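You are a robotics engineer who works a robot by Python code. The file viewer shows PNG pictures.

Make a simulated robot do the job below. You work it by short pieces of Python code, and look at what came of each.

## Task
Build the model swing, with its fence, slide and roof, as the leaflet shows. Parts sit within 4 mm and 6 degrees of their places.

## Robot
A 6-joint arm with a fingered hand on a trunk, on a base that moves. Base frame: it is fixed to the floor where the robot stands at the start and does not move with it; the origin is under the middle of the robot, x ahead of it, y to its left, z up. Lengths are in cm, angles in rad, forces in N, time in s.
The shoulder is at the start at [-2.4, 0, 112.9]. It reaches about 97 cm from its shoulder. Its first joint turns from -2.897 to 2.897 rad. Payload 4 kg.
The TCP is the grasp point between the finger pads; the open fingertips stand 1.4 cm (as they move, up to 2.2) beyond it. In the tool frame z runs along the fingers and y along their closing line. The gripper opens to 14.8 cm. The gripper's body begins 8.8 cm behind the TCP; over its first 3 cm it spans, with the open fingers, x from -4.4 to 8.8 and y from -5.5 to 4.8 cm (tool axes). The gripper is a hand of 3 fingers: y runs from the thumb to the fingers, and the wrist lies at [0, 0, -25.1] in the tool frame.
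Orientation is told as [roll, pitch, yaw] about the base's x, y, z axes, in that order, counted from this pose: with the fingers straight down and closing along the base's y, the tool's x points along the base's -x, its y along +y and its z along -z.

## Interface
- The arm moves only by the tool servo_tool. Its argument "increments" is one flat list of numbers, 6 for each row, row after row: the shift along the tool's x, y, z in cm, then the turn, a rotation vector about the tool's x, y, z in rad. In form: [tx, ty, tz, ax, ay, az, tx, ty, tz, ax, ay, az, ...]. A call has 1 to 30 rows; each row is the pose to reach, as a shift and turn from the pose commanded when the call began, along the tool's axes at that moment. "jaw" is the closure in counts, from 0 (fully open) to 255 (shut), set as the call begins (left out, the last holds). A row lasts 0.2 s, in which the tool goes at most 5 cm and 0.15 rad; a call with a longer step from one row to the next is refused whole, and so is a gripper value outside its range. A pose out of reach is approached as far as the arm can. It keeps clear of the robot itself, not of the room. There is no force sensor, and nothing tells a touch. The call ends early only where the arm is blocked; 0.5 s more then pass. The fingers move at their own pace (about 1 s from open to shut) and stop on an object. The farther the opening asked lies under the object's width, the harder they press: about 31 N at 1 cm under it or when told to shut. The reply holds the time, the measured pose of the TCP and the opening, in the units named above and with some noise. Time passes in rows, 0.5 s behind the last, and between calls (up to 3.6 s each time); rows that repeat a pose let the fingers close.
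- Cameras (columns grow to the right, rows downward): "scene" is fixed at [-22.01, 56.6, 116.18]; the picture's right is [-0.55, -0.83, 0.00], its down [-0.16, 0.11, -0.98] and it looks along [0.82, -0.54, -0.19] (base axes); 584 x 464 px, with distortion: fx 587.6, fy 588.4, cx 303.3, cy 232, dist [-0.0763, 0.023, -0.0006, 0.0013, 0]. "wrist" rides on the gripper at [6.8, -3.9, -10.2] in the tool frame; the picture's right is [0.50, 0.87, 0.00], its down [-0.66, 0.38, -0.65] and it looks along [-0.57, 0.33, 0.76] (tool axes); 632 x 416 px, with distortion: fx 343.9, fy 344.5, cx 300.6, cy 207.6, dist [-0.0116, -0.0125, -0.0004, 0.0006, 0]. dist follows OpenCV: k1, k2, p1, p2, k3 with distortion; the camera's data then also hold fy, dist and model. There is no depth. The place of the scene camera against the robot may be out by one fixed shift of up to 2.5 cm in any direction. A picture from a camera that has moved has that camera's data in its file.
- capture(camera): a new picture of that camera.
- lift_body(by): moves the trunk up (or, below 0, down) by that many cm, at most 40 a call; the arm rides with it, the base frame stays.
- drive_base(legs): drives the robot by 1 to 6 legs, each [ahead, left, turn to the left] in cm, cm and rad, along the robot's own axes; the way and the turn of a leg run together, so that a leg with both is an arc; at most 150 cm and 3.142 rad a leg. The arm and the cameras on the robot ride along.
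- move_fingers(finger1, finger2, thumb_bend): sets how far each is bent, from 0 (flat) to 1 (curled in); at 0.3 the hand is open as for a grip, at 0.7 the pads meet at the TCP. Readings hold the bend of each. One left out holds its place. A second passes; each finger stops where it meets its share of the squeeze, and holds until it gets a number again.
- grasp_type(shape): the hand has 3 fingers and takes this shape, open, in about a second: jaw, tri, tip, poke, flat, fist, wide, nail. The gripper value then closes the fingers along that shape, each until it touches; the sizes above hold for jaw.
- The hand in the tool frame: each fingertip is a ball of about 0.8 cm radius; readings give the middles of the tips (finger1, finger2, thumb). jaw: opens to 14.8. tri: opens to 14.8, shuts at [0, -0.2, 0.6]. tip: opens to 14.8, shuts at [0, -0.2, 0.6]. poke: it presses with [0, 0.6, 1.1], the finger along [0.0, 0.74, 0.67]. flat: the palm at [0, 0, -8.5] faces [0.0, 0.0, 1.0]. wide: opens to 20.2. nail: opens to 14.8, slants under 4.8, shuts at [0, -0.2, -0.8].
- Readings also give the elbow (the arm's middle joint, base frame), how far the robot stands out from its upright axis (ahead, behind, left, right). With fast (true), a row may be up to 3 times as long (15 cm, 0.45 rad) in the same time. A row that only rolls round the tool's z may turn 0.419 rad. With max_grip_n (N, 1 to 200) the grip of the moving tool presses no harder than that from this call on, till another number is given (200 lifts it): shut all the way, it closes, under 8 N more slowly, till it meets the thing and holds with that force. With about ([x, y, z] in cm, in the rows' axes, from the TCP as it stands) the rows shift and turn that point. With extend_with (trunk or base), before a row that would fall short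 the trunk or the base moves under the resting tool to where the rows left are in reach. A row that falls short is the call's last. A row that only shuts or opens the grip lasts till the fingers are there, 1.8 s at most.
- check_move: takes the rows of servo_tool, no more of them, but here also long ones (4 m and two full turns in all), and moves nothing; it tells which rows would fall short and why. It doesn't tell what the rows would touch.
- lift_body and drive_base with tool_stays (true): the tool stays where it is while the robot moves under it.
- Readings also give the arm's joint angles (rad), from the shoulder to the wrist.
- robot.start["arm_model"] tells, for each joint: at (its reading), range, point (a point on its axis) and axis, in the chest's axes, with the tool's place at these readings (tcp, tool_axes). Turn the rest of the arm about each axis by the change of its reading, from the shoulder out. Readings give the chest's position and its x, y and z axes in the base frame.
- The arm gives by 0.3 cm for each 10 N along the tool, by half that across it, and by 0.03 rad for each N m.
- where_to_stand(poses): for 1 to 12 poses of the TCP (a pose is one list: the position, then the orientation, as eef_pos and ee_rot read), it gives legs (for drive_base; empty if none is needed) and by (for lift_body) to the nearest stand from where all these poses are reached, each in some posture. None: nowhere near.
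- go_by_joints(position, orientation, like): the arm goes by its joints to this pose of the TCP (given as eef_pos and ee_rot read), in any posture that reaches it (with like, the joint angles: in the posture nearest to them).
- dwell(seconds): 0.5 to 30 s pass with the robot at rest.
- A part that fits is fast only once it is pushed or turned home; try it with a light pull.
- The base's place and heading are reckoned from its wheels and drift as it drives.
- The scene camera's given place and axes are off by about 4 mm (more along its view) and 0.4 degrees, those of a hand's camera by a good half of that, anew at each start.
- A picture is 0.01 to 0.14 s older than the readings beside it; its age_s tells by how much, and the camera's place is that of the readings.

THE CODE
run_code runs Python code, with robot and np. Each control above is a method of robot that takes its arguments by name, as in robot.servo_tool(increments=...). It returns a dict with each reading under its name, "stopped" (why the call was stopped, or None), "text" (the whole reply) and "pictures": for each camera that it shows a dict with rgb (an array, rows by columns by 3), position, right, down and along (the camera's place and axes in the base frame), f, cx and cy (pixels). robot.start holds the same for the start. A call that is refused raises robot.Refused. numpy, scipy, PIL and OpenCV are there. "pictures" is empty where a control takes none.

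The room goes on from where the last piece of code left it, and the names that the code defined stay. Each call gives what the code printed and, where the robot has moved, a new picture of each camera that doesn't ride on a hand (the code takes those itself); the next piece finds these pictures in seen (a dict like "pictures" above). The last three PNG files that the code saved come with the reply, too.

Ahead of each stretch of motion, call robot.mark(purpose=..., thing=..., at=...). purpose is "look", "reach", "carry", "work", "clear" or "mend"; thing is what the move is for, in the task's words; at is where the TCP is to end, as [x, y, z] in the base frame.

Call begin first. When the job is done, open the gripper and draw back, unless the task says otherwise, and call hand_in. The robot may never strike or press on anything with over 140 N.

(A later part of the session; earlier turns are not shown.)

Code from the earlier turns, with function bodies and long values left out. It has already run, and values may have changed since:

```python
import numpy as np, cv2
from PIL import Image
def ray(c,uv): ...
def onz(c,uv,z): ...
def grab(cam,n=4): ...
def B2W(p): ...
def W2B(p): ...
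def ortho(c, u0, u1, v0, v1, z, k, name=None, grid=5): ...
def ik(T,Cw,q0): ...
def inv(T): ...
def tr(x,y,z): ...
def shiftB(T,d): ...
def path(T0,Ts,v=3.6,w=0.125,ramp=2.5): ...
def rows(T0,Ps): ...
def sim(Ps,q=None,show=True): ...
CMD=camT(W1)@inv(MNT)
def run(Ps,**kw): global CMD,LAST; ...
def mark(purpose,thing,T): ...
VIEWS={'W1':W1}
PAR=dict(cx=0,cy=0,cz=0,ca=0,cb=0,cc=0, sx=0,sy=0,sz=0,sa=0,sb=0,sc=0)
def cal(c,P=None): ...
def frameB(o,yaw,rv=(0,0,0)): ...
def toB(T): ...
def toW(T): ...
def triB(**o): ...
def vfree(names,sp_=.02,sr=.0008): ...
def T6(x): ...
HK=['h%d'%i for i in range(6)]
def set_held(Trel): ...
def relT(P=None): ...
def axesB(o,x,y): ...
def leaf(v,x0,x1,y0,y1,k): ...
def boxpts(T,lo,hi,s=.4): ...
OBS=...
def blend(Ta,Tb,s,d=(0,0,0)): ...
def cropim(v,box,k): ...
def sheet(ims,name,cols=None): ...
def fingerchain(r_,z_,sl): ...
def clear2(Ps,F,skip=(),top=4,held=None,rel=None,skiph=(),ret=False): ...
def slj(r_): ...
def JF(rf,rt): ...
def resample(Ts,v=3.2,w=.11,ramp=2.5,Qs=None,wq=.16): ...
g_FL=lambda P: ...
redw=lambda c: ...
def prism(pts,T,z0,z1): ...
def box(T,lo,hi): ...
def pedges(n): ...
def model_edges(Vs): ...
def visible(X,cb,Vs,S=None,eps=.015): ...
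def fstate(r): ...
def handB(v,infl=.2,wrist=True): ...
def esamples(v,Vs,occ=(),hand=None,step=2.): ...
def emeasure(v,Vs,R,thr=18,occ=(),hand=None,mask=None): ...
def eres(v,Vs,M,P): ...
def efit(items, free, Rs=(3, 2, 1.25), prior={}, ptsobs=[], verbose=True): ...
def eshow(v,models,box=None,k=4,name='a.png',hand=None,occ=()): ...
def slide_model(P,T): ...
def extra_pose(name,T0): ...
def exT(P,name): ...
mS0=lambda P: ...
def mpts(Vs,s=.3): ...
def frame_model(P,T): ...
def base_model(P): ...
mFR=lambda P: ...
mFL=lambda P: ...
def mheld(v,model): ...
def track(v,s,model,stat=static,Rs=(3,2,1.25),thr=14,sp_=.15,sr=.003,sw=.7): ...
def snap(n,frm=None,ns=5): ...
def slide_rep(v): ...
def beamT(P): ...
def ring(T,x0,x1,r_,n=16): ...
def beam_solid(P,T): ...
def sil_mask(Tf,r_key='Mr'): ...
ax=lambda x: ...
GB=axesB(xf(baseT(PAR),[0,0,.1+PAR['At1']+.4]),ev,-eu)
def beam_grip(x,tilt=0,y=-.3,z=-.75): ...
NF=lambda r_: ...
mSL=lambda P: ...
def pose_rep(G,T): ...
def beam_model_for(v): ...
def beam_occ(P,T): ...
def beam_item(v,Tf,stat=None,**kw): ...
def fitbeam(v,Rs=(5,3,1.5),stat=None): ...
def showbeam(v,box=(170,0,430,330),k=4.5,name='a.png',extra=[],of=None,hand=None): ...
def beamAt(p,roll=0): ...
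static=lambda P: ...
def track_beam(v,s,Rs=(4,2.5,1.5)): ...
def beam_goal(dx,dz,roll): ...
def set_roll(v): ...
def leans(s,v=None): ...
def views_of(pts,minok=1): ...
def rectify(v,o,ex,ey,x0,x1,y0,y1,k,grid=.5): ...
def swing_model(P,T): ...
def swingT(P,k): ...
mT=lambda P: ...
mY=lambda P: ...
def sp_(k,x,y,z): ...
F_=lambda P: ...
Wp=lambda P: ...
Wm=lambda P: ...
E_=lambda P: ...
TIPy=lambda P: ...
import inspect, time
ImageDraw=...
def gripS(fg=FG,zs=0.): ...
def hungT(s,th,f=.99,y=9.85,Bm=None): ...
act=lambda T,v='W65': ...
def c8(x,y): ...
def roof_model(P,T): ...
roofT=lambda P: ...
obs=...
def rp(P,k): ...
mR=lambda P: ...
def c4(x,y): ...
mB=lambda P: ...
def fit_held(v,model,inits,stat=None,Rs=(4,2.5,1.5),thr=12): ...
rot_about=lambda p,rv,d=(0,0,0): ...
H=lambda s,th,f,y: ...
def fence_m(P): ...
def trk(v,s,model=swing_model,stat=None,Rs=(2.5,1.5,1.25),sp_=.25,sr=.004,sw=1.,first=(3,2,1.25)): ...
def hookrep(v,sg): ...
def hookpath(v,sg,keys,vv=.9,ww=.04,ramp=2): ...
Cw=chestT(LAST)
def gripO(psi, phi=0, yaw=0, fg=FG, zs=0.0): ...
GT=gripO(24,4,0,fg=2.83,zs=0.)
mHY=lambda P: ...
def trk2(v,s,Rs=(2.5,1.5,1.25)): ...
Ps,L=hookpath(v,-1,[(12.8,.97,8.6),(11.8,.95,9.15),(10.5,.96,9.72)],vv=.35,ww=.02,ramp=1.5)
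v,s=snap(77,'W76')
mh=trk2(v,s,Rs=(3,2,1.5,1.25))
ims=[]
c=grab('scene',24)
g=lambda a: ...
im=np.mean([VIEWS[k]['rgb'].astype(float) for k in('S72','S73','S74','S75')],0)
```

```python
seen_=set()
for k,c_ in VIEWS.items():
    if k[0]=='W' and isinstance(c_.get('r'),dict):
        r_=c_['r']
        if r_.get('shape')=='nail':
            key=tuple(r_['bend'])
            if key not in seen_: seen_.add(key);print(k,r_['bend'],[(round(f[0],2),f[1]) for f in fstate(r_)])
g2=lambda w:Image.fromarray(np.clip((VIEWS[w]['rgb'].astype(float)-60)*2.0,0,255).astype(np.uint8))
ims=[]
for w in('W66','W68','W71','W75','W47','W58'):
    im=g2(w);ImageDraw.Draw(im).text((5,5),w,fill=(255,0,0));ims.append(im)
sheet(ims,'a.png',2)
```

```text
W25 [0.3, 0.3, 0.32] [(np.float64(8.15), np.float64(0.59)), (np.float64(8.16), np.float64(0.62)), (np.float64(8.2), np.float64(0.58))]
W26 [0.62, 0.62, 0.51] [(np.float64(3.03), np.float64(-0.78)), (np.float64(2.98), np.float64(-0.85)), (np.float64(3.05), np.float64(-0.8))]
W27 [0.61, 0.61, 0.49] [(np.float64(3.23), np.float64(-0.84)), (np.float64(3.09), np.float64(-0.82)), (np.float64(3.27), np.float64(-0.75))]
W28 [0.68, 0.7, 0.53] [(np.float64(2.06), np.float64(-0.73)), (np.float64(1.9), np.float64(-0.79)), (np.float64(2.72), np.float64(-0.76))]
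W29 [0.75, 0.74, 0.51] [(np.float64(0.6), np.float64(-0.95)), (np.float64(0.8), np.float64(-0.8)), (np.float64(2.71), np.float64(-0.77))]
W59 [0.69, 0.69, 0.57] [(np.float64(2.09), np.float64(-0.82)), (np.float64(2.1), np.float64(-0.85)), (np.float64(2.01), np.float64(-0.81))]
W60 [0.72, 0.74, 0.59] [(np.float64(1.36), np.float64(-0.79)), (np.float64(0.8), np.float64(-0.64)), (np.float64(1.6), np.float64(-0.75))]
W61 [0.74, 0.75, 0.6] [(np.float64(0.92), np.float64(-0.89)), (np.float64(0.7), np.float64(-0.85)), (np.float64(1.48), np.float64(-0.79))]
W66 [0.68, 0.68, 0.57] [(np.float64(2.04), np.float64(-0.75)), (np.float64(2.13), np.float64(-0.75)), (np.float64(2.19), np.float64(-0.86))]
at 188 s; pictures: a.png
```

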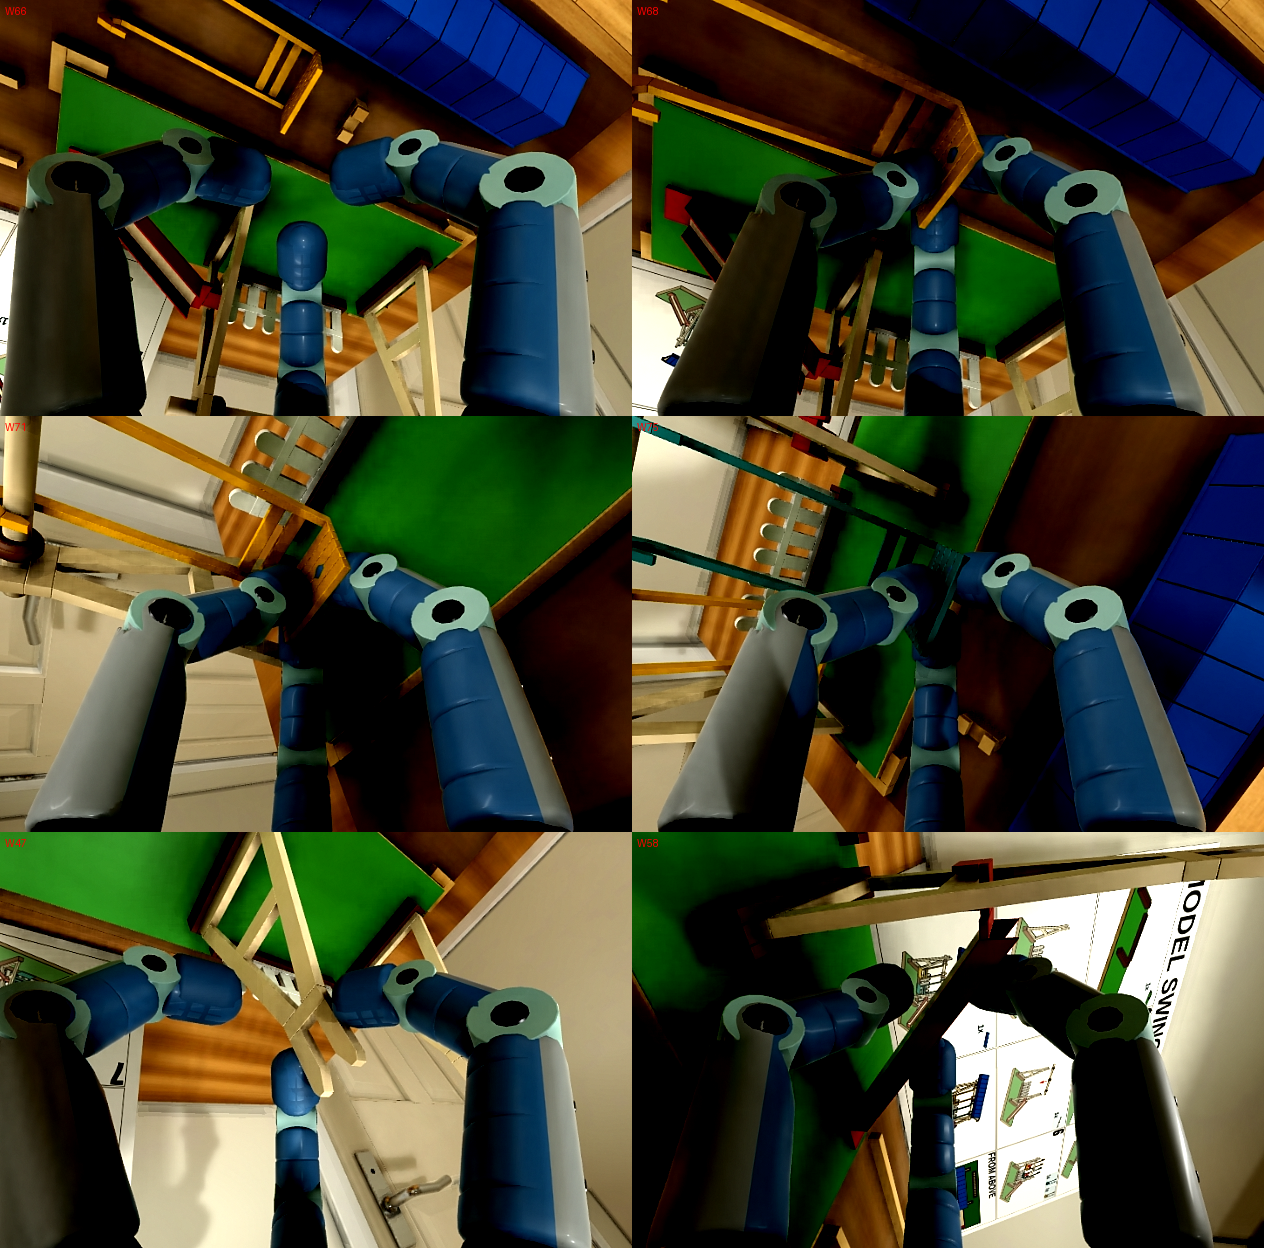

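```python
c=cal(VIEWS['W47']);print('bench back',W2B(onz(c,(145,270),85.5)),W2B(onz(c,(265,272),85.5)))
c=cal(VIEWS['W66']);print('bench back',W2B(onz(c,(165,352),85.5)),W2B(onz(c,(270,376),85.5)))
ims=[]
for w,b in[('W47',(340,300,470,416)),('W70',(0,170,130,286)),('W71',(0,150,130,266)),('W45',(340,300,470,416))]:
    ims.append(cropim(w,b,5))
sheet(ims,'a.png',2)
c=cal(VIEWS['S72']);o=W2B(np.array(c['position']))
def s34(x,y): return ((x+.5)/3.4-.5,(y+.5)/3.4-.5)
for uw in(95,98,100,103):
    d=W2B(ray(c,s34(752,113)));P1=o+d*(uw-.5-o[0])/d[0]
    d=W2B(ray(c,s34(752,255)));P2=o+d*(uw-.5-o[0])/d[0]
    d=W2B(ray(c,s34(222,12)));P3=o+d*(uw-.5-o[0])/d[0]
    zs_=P1[2]+.4
    d=W2B(ray(c,s34(1008,86)));P4=o+d*(zs_-o[2])/d[2]
    d=W2B(ray(c,s34(690,0)));P5=o+d*(zs_-o[2])/d[2]
    d=W2B(ray(c,s34(958,95)));P6=o+d*(P1[1]-o[1])/d[1]
    print(uw,P1,P2,P3,'edge',P4,P5,'bracket tip',P6)
```

```text
bench back [93.68  8.77 85.5 ] [93.71 25.17 85.5 ]
bench back [92.7   5.69 85.5 ] [93.14 20.46 85.5 ]
95 [ 94.5  -61.97 137.85] [ 94.5  -61.54 127.84] [ 94.5  -15.09 138.08] edge [ 73.79 -62.59 138.25] [ 73.04 -27.04 138.25] bracket tip [ 77.33 -61.97 137.84]
98 [ 97.5  -66.13 138.51] [ 97.5  -65.68 128.16] [ 97.5  -17.65 138.75] edge [ 76.04 -66.68 138.91] [ 75.26 -29.94 138.91] bracket tip [ 79.75 -66.13 138.5 ]
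100 [ 99.5  -68.9  138.95] [ 99.5  -68.43 128.37] [ 99.5  -19.35 139.19] edge [ 77.54 -69.41 139.35] [ 76.74 -31.88 139.35] bracket tip [ 81.36 -68.9  138.94]
103 [102.5  -73.05 139.61] [102.5  -72.57 128.69] [102.5  -21.91 139.86] edge [ 79.79 -73.5  140.01] [ 78.97 -34.78 140.01] bracket tip [ 83.77 -73.05 139.6 ]
at 188 s; pictures: a.png
```

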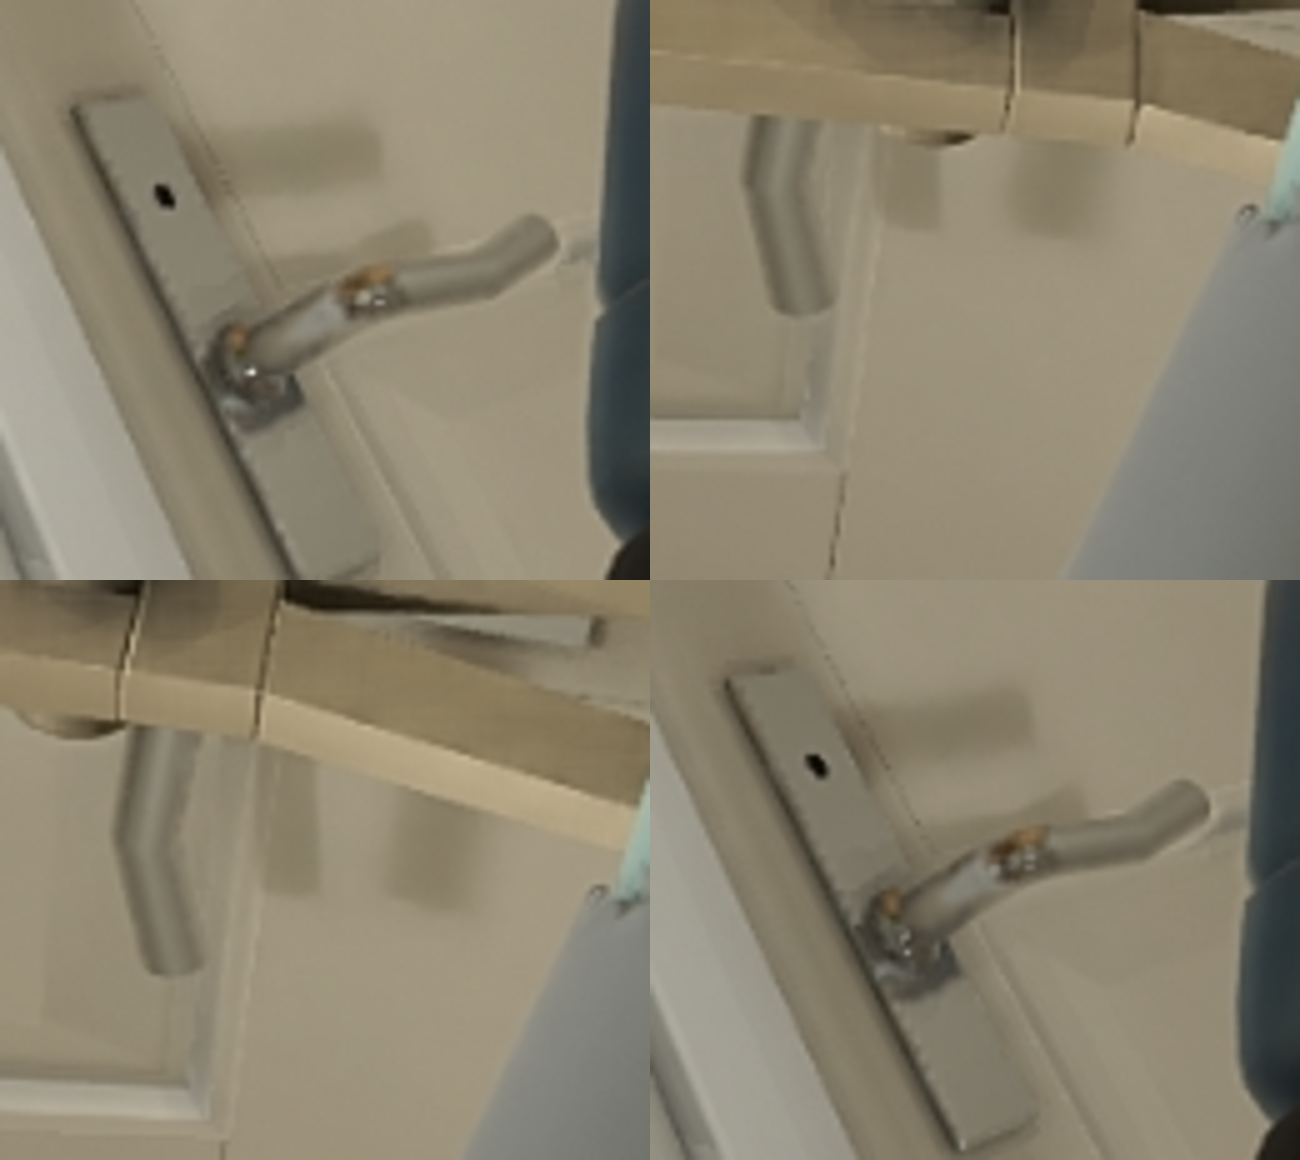

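```python
OBS['shelf']=boxpts(np.eye(4),(71.5,-65,137.),(80,45,140.),.7)
def roof_model(P,T):
    L,W,e,h,t,s=[P[k] for k in('OL','OW','Oe','Oh','Ot','Os')];L/=2;W/=2
    A=T@np.array([[0,0,1,0],[1,0,0,0],[0,1,0,0],[0,0,0,1.]])
    return [prism([(-W+t,s),(W-t,s),(W-t,e),(0,h),(-W+t,e)],A,-L,L),prism([(-W,0),(-W+t,0),(-W+t,e),(-W,e)],A,-L,L),prism([(W-t,0),(W,0),(W,e),(W-t,e)],A,-L,L)]
PAR.update(Orx=0.,Ory=0.,Os=.55,Oh=2.45,Ot=.2)
roofT=lambda P:frameB([P['Ou'],P['Ov'],P['Oz']],P['Oy'])@T6([0,0,0,P['Orx'],P['Ory'],0])
ws=['W62','W65','W66','W67','W68','W69','W75']
kr=['OL','OW','Oe','Oh','Ot','Os','Ou','Ov','Oy','Oz','Orx','Ory']
fr,pr=vfree(ws[2:],.25,.005)
occY=lambda P:mY(P)
items=[(w,mR,dict(thr=12,**({'occ':mY} if w in('W62','W65','W66','W67') else {}))) for w in ws]+[(w,static,dict(thr=14,w=.7,occ=(mY if w in('W66','W67') else (lambda P:[])))) for w in ws[2:]]+[('S72',mR,dict(thr=10,w=1.5)),('S74',mR,dict(thr=10,w=1.5))]
t0=time.time();efit(items,kr+fr,Rs=(2,1.25),prior=pr);print(time.time()-t0,{k:round(PAR[k],3) for k in kr})
sheet([eshow('S72',[mR],(110,335,270,440),8,None)],'a.png')
sheet([eshow('W66',[mR],(260,0,632,170),3.5,None),eshow('W75',[mR],(380,0,632,416),2,None)],'b.png')
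```

```text
[('W62', 232, 0.29), ('W65', 252, 0.31), ('W66', 529, 0.42), ('W67', 302, 0.33), ('W68', 511, 0.37), ('W69', 97, 0.85), ('W75', 184, 0.43), ('W66', 1988, 0.22), ('W67', 1022, 0.22), ('W68', 1294, 0.24), ('W69', 1044, 0.29), ('W75', 1075, 0.3), ('S72', 692, 0.73), ('S74', 693, 0.73)]
5.208322286605835 {'OL': 19.23, 'OW': 5.432, 'Oe': 0.986, 'Oh': 2.45, 'Ot': 0.2, 'Os': 0.55, 'Ou': 48.349, 'Ov': 9.602, 'Oy': 1.552, 'Oz': 86.29, 'Orx': 0.0, 'Ory': 0.0}
at 188 s; pictures: a.png, b.png
```

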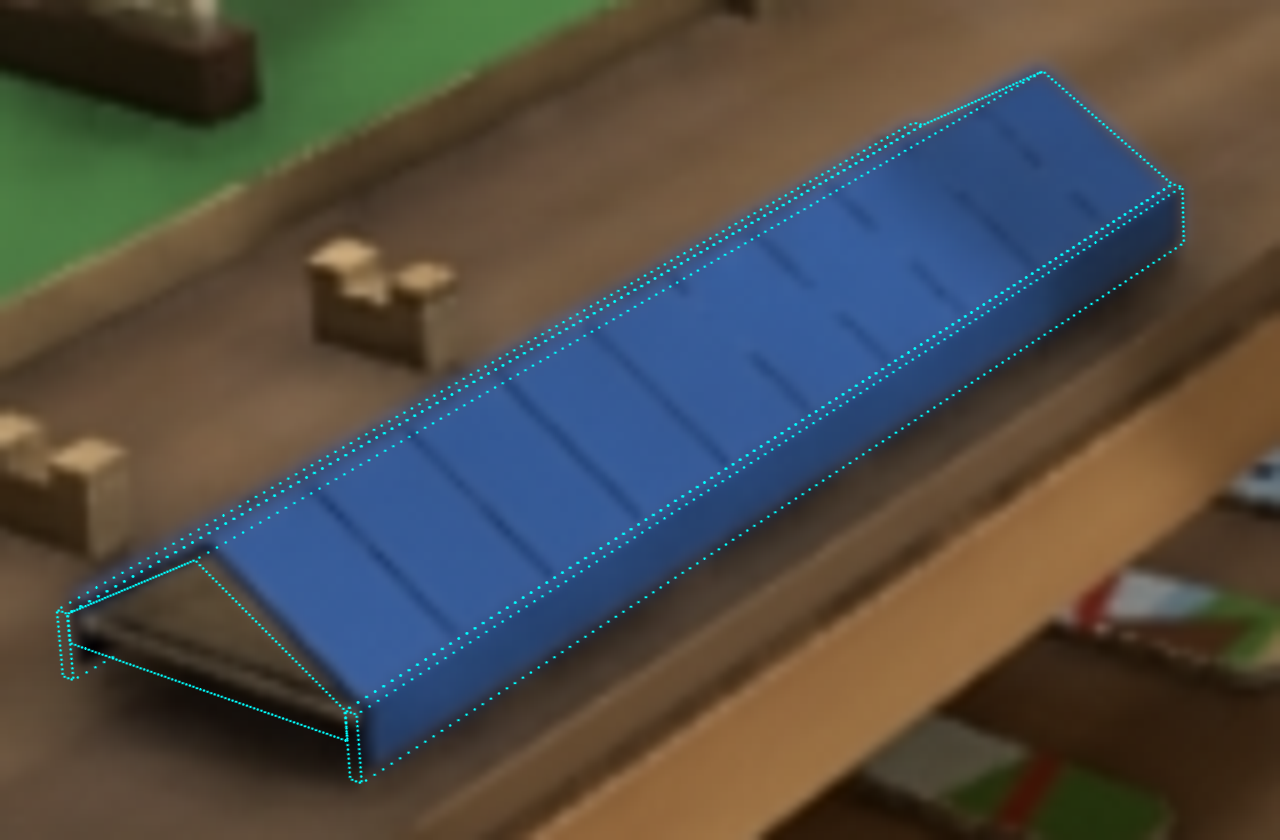

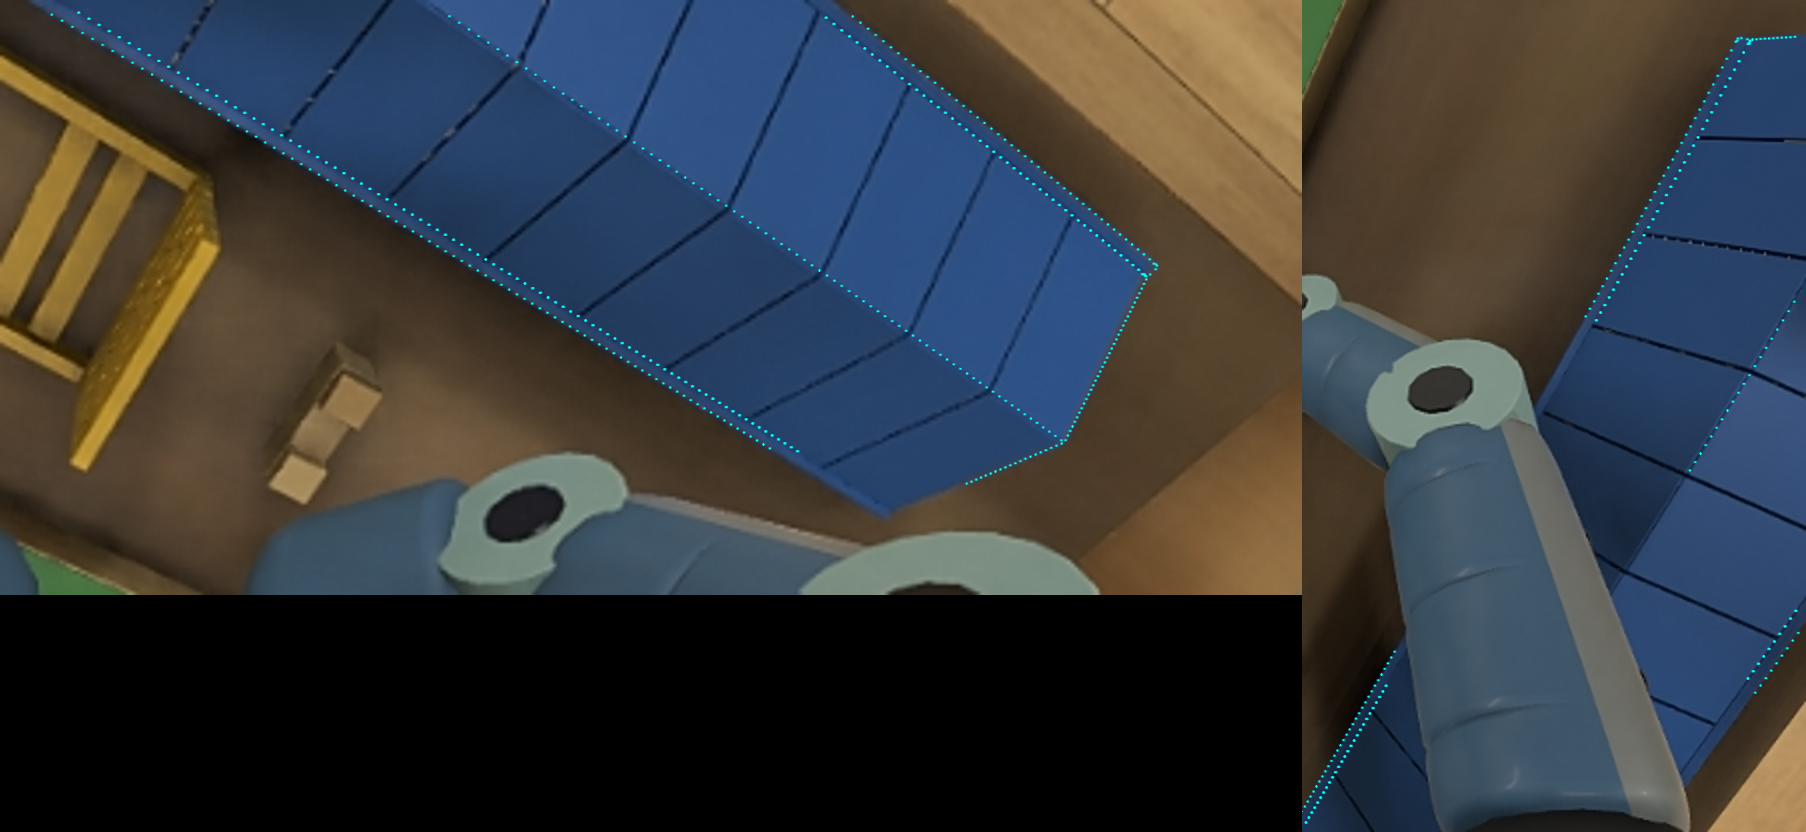

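```python
def c35(x,y): return (260+(x+.5)/3.5-.5,(y+.5)/3.5-.5)
wobs=[('W65',(-1,-1,1),c4(893-800,574)),('W65',(-1,-1,0),c4(920-800,548)),('W62',(-1,-1,1),c4(1418-1280,495)),('W62',(-1,-1,0),c4(1442-1280,472)),
 ('W66',(1,1,1),c35(1153,267)),('W66',(1,0,2),c35(1061,439)),('W66',(1,-1,1),c35(888,517)),('W75',(-1,-1,1),(380+(1737-1302+.5)/2-.5,40/2-.25))]
po=[(w,(lambda P,k=k:rp(P,k)),uv,6.) for w,k,uv in wobs]+[('S65',(lambda P,k=k:rp(P,k)),c8(*uv),6.) for k,uv in obs.items()]
PAR.update(OL=18.85,OW=5.38,Oe=.95,Oh=2.5,Ou=48.36,Ov=9.5,Oy=1.549,Oz=86.32,Os=.6)
fr,pr=vfree(ws[2:],.25,.005)
pr.update({k:(PAR[k],.1 if k not in('Oy','Orx','Ory') else .01) for k in kr})
efit(items,kr+fr,Rs=(2,1.5,1.25),prior=pr,ptsobs=po);print({k:round(PAR[k],3) for k in kr})
sheet([eshow('S72',[mR],(110,335,270,440),8,None)],'a.png')
sheet([eshow('W66',[mR],(260,0,632,170),3.5,None),eshow('W75',[mR],(380,0,632,416),2,None)],'b.png')
```

```text
[('W62', 167, 0.15), ('W65', 209, 0.22), ('W66', 482, 0.13), ('W67', 269, 0.1), ('W68', 505, 0.1), ('W69', 81, 0.17), ('W75', 162, 0.12), ('W66', 2000, 0.23), ('W67', 1029, 0.21), ('W68', 1303, 0.23), ('W69', 1047, 0.3), ('W75', 1075, 0.28), ('S72', 749, 0.28), ('S74', 754, 0.28)]
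{'OL': 18.897, 'OW': 5.381, 'Oe': 0.87, 'Oh': 2.577, 'Ot': 0.158, 'Os': 0.54, 'Ou': 48.397, 'Ov': 9.529, 'Oy': 1.551, 'Oz': 86.364, 'Orx': -0.026, 'Ory': -0.002}
at 188 s; pictures: a.png, b.png
```

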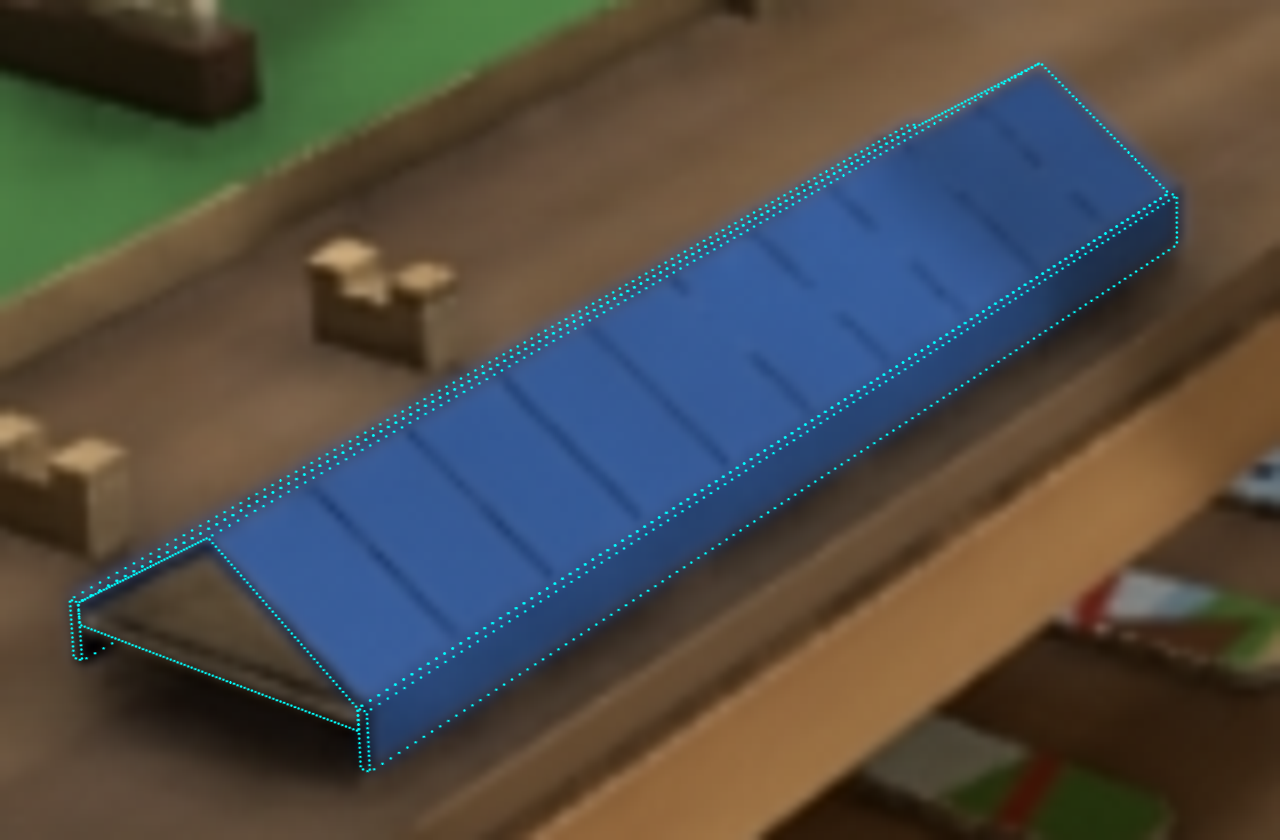

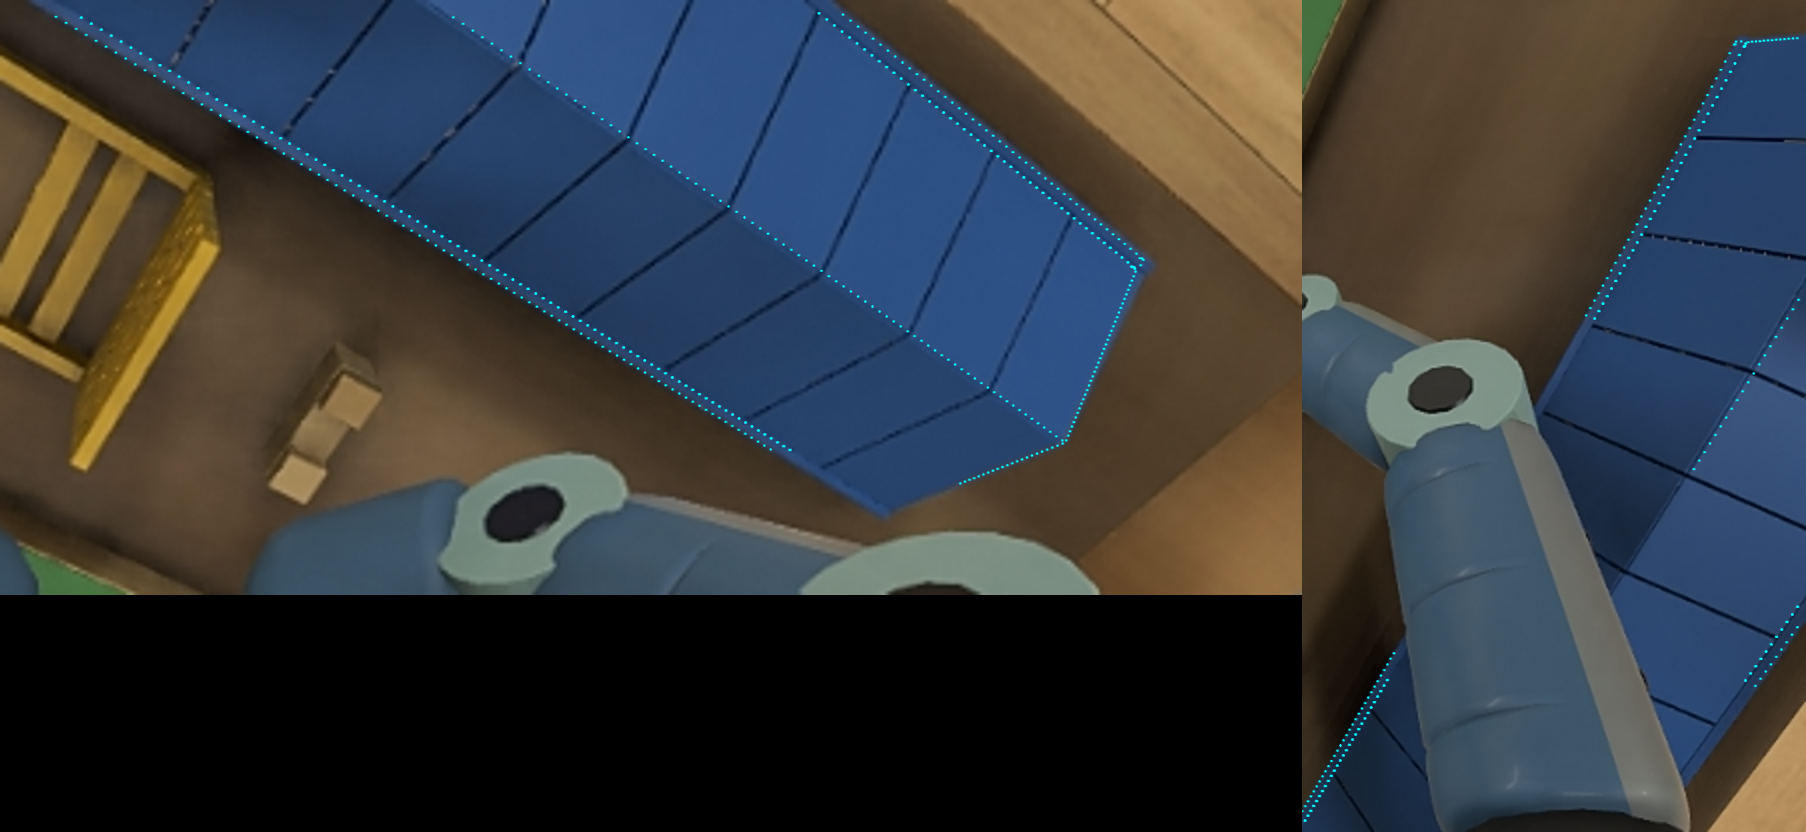

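```python
PAR.update(Orx=0.,Ory=0.,Oe=.98,Oz=86.32)
pr.update({k:(PAR[k],.05 if k!='Oy' else .01) for k in kr});pr['Oe']=(.98,.003)
efit(items,kr[:-2]+fr,Rs=(1.5,1.25),prior={k:x for k,x in pr.items() if k not in('Orx','Ory')},ptsobs=po);print({k:round(PAR[k],3) for k in kr})
crT=lambda P,i:frameB([P['cu%d'%i],P['cv%d'%i],86.03],P['Oy']-np.pi/2)
mCr=lambda P:[box(crT(P,i),(a*P['cL'],-P['cW'],0),(b*P['cL'],P['cW'],h)) for i in(0,1) for a,b,h in((-1,-.35,P['cH']),(-.35,.35,P['cH']-.4),(.35,1,P['cH']))]
P1,e=triB(W66=c35(370,395),W65=(1110/4-200+4,205/4));print(P1,e)
for w in('W66','W75','W69','W76'):
    im=ortho(cal(VIEWS[w]),49,58,6,20,87.3,45,grid=1);Image.fromarray(im).save('o_%s.png'%w)
sheet([Image.open('o_%s.png'%w) for w in('W66','W75','W69','W76')],'a.png',2)
```

```text
[('W62', 183, 0.12), ('W65', 224, 0.14), ('W66', 507, 0.24), ('W67', 243, 0.19), ('W68', 444, 0.15), ('W69', 121, 0.24), ('W75', 180, 0.17), ('W66', 1984, 0.21), ('W67', 1034, 0.23), ('W68', 1301, 0.24), ('W69', 1044, 0.3), ('W75', 1089, 0.29), ('S72', 822, 0.41), ('S74', 823, 0.41)]
{'OL': 18.907, 'OW': 5.407, 'Oe': 0.947, 'Oh': 2.776, 'Ot': 0.166, 'Os': 0.574, 'Ou': 48.361, 'Ov': 9.506, 'Oy': 1.55, 'Oz': 86.337, 'Orx': 0.0, 'Ory': 0.0}
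[53.72  9.3  86.96] [0. 0.]
at 188 s; pictures: o_W69.png, o_W76.png, a.png
```

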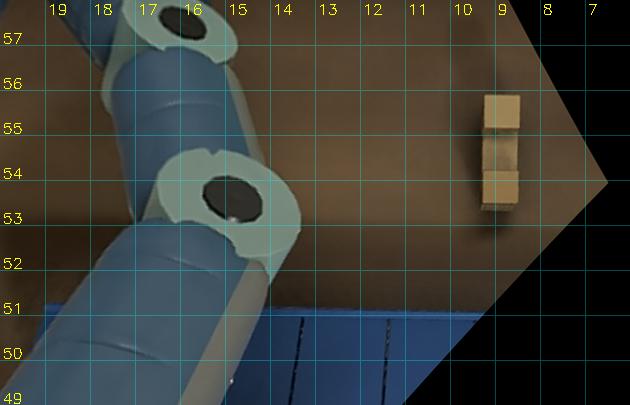

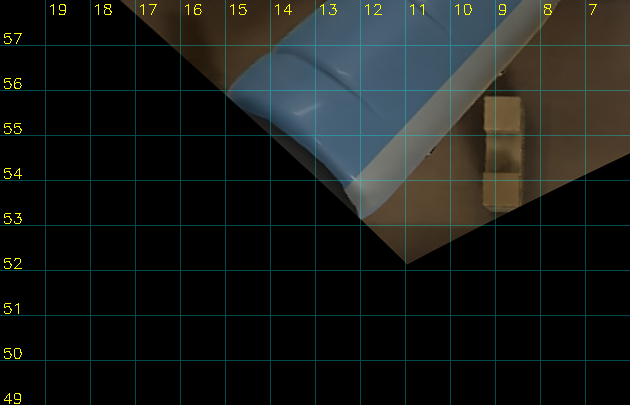

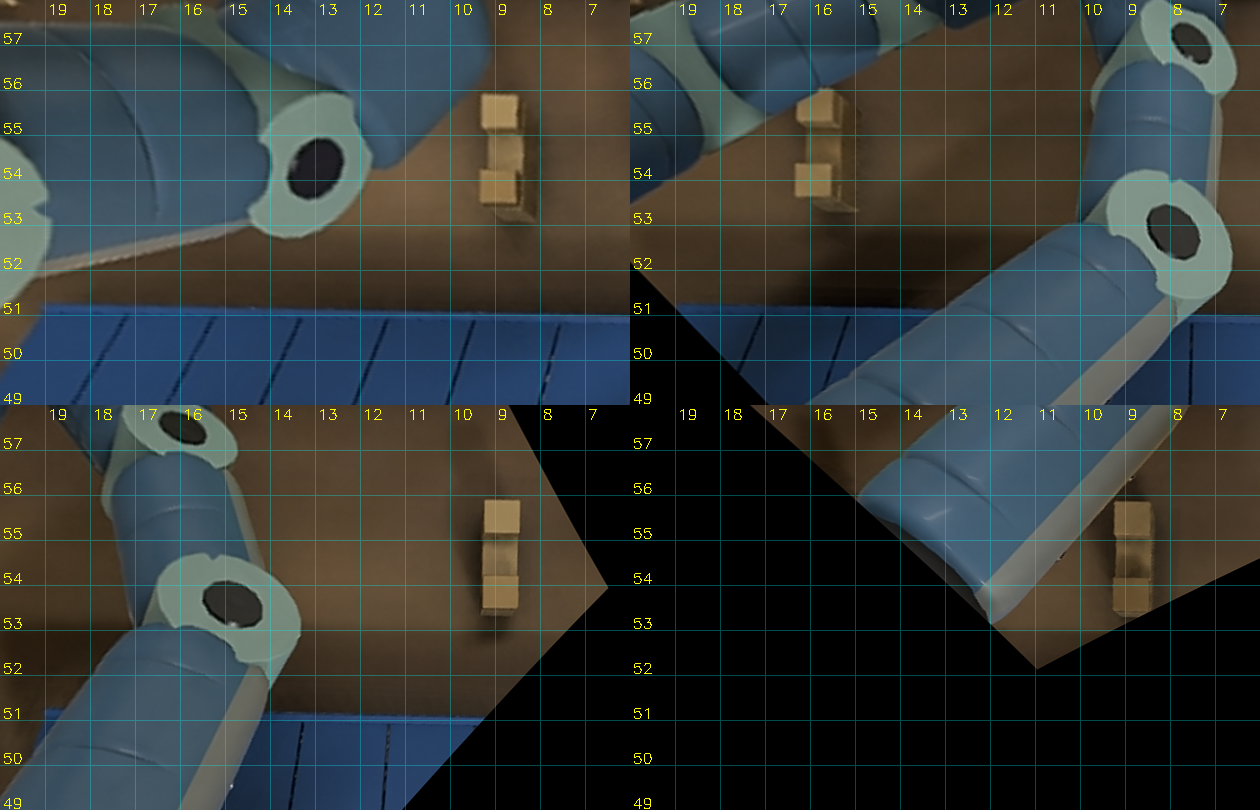

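```python
PAR.update(cu0=54.68,cv0=8.9,cu1=54.82,cv1=15.95,cL=1.22,cW=.4,cH=1.32)
OBS['cradles']=mpts(mCr(PAR),.2);OBS['roof']=mpts(mR(PAR),.25);OBS['teal']=mpts(swing_model(PAR,hungT(-3.4,0,.99,9.79)),.2)
GRf=axesB([.9,1.08+.15,1.42],[-1.,0,0],[0,1.,0])    # tool in the roof's frame (roof y = -u)
TR=toW(roofT(PAR)@GRf);print(W2B(TR[:3,3]),toB(TR)[:3,:3],clear2([TR],JF(5.25,5.25),top=3,ret=True))
Tpre=shiftB(TR,[0,0,6.2])
R1=shiftB(CMD,[-1.5,.45,0]);R2=shiftB(CMD,[-4.,1.1,.9]);R2[:3,:3]=blend(CMD,Tpre,.06)[:3,:3]
R3=blend(CMD,Tpre,.5);R3[:3,3]=B2W(np.array([52.5,11.2,95.]))
Pd=[CMD]+path(CMD,[R1,R2,R3,Tpre],v=.3,w=.02,ramp=1);Qd=sim(Pd,show=False)
Ps,idx=resample(Pd,v=2.2,w=.11,ramp=3,Qs=Qd,wq=.19);Q=sim(Ps)
L=clear2([act(T,'W77') for T in Pd],JF(2.25,2.25),skip=('teal',),top=5,ret=True);print(L)
ck=robot.check_move(increments=rows(CMD,Ps))['text'];print(ck[:60])
GRoof=GB@tr(0,0,102.35-100.47)
for dz in(0,2):
    T=toW(GRoof@tr(0,0,dz)@GRf);print(W2B(T[:3,3]),ik(T,Cw,Q[-1]),clear2([T],JF(4.4,4.4),top=3,ret=True))
if L[0][1][0]>.5 and ck.startswith('every row'):
    mark('clear','teal swing',R2)
    r=run([CMD.copy()],jaw=205);print(r['fingertips'])
    if min(f[0] for f in fstate(r))>1.7:
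        mark('reach','roof',TR)
        r=run(Ps);v,s=snap(78,'W66')
        sheet([eshow(v,[mR,static],(0,0,632,416),2.2,None)],'a.png');sheet([cropim(s,(0,220,280,440),5)],'b.png')
```

```text
[47.15 10.43 87.76] [[-0.02 -1.    0.  ]
 [-1.    0.02  0.  ]
 [ 0.    0.   -1.  ]] [('hand-roof', (0.31, 0, [4.5, 2.6, 0.6])), ('hand-board', (0.37, 0, [4.5, 2.6, 0.6])), ('hand-cradles', (0.53, 0, [-0.0, -5.4, -0.1]))]
n 18 maxerr 0.00 maxstep [0.03 0.08 0.06 0.16 0.1  0.18] end [-0.62  0.44  1.9  -0.12  0.7  -2.43] min|q6| 0.60 margin 0.56
[('hand-yellow', (1.06, 0, [-3.1, 1.8, -1.8])), ('hand-frameR', (1.41, 0, [1.9, 1.1, 0.6])), ('hand-roof', (1.55, 6, [0.0, 3.2, -12.0])), ('hand-plate', (1.6, 1, [-4.9, 2.8, -4.4])), ('hand-sockR', (1.77, 0, [1.9, 1.1, 0.6]))]
every row is in reach
fingertips at the last pose, as now be
[ 64.55  13.58 103.77] (array([-0.51,  0.72,  0.  ,  1.04, -0.07,  1.27, -2.6 ]), np.float64(2.926152999108217e-11)) [('hand-yellow', (2.22, 0, [-0.0, -4.4, 0.6])), ('hand-beam', (2.52, 0, [-0.0, -4.4, 0.6])), ('hand-frameL', (2.53, 0, [-3.8, 2.2, 0.6]))]
[ 64.55  13.58 105.77] (array([-0.51,  0.71,  0.  ,  1.  , -0.07,  1.32, -2.6 ]), np.float64(1.0417819510676189e-14)) [('hand-frameL', (3.25, 0, [-3.8, 2.2, 0.6])), ('hand-shelf', (3.27, 0, [0.0, 0.0, -25.1])), ('hand-yellow', (3.71, 0, [-0.0, -4.4, 0.6]))]
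t 188.9 stop None posB [62.04  9.86 91.61] err [-0.28  0.08  0.01] rot [-0.001, -0.001, -0.001] w 2.9 bend [0.62, 0.62, 0.62] q [-0.827, 0.922, 0.0, 1.763, -1.751, 1.288, -0.45]
[[1.97, 1.07, 0.63], [-1.99, 1.17, 0.56], [0.05, -2.2, 0.67]]
t 193.1 stop None posB [46.87 10.38 93.97] err [-0.28 -0.05  0.01] rot [-0.001, 0.005, -0.005] w 2.86 bend [0.62, 0.62, 0.62] q [-0.621, 0.431, 0.0, 1.906, -0.122, 0.705, -2.421]
W78 tool-cmd [ 0.06  0.09 -0.06] [-0.0019, 0.0037, -0.0044] sd [0. 0. 0.]
at 193 s; pictures: scene, a.png, b.png
```

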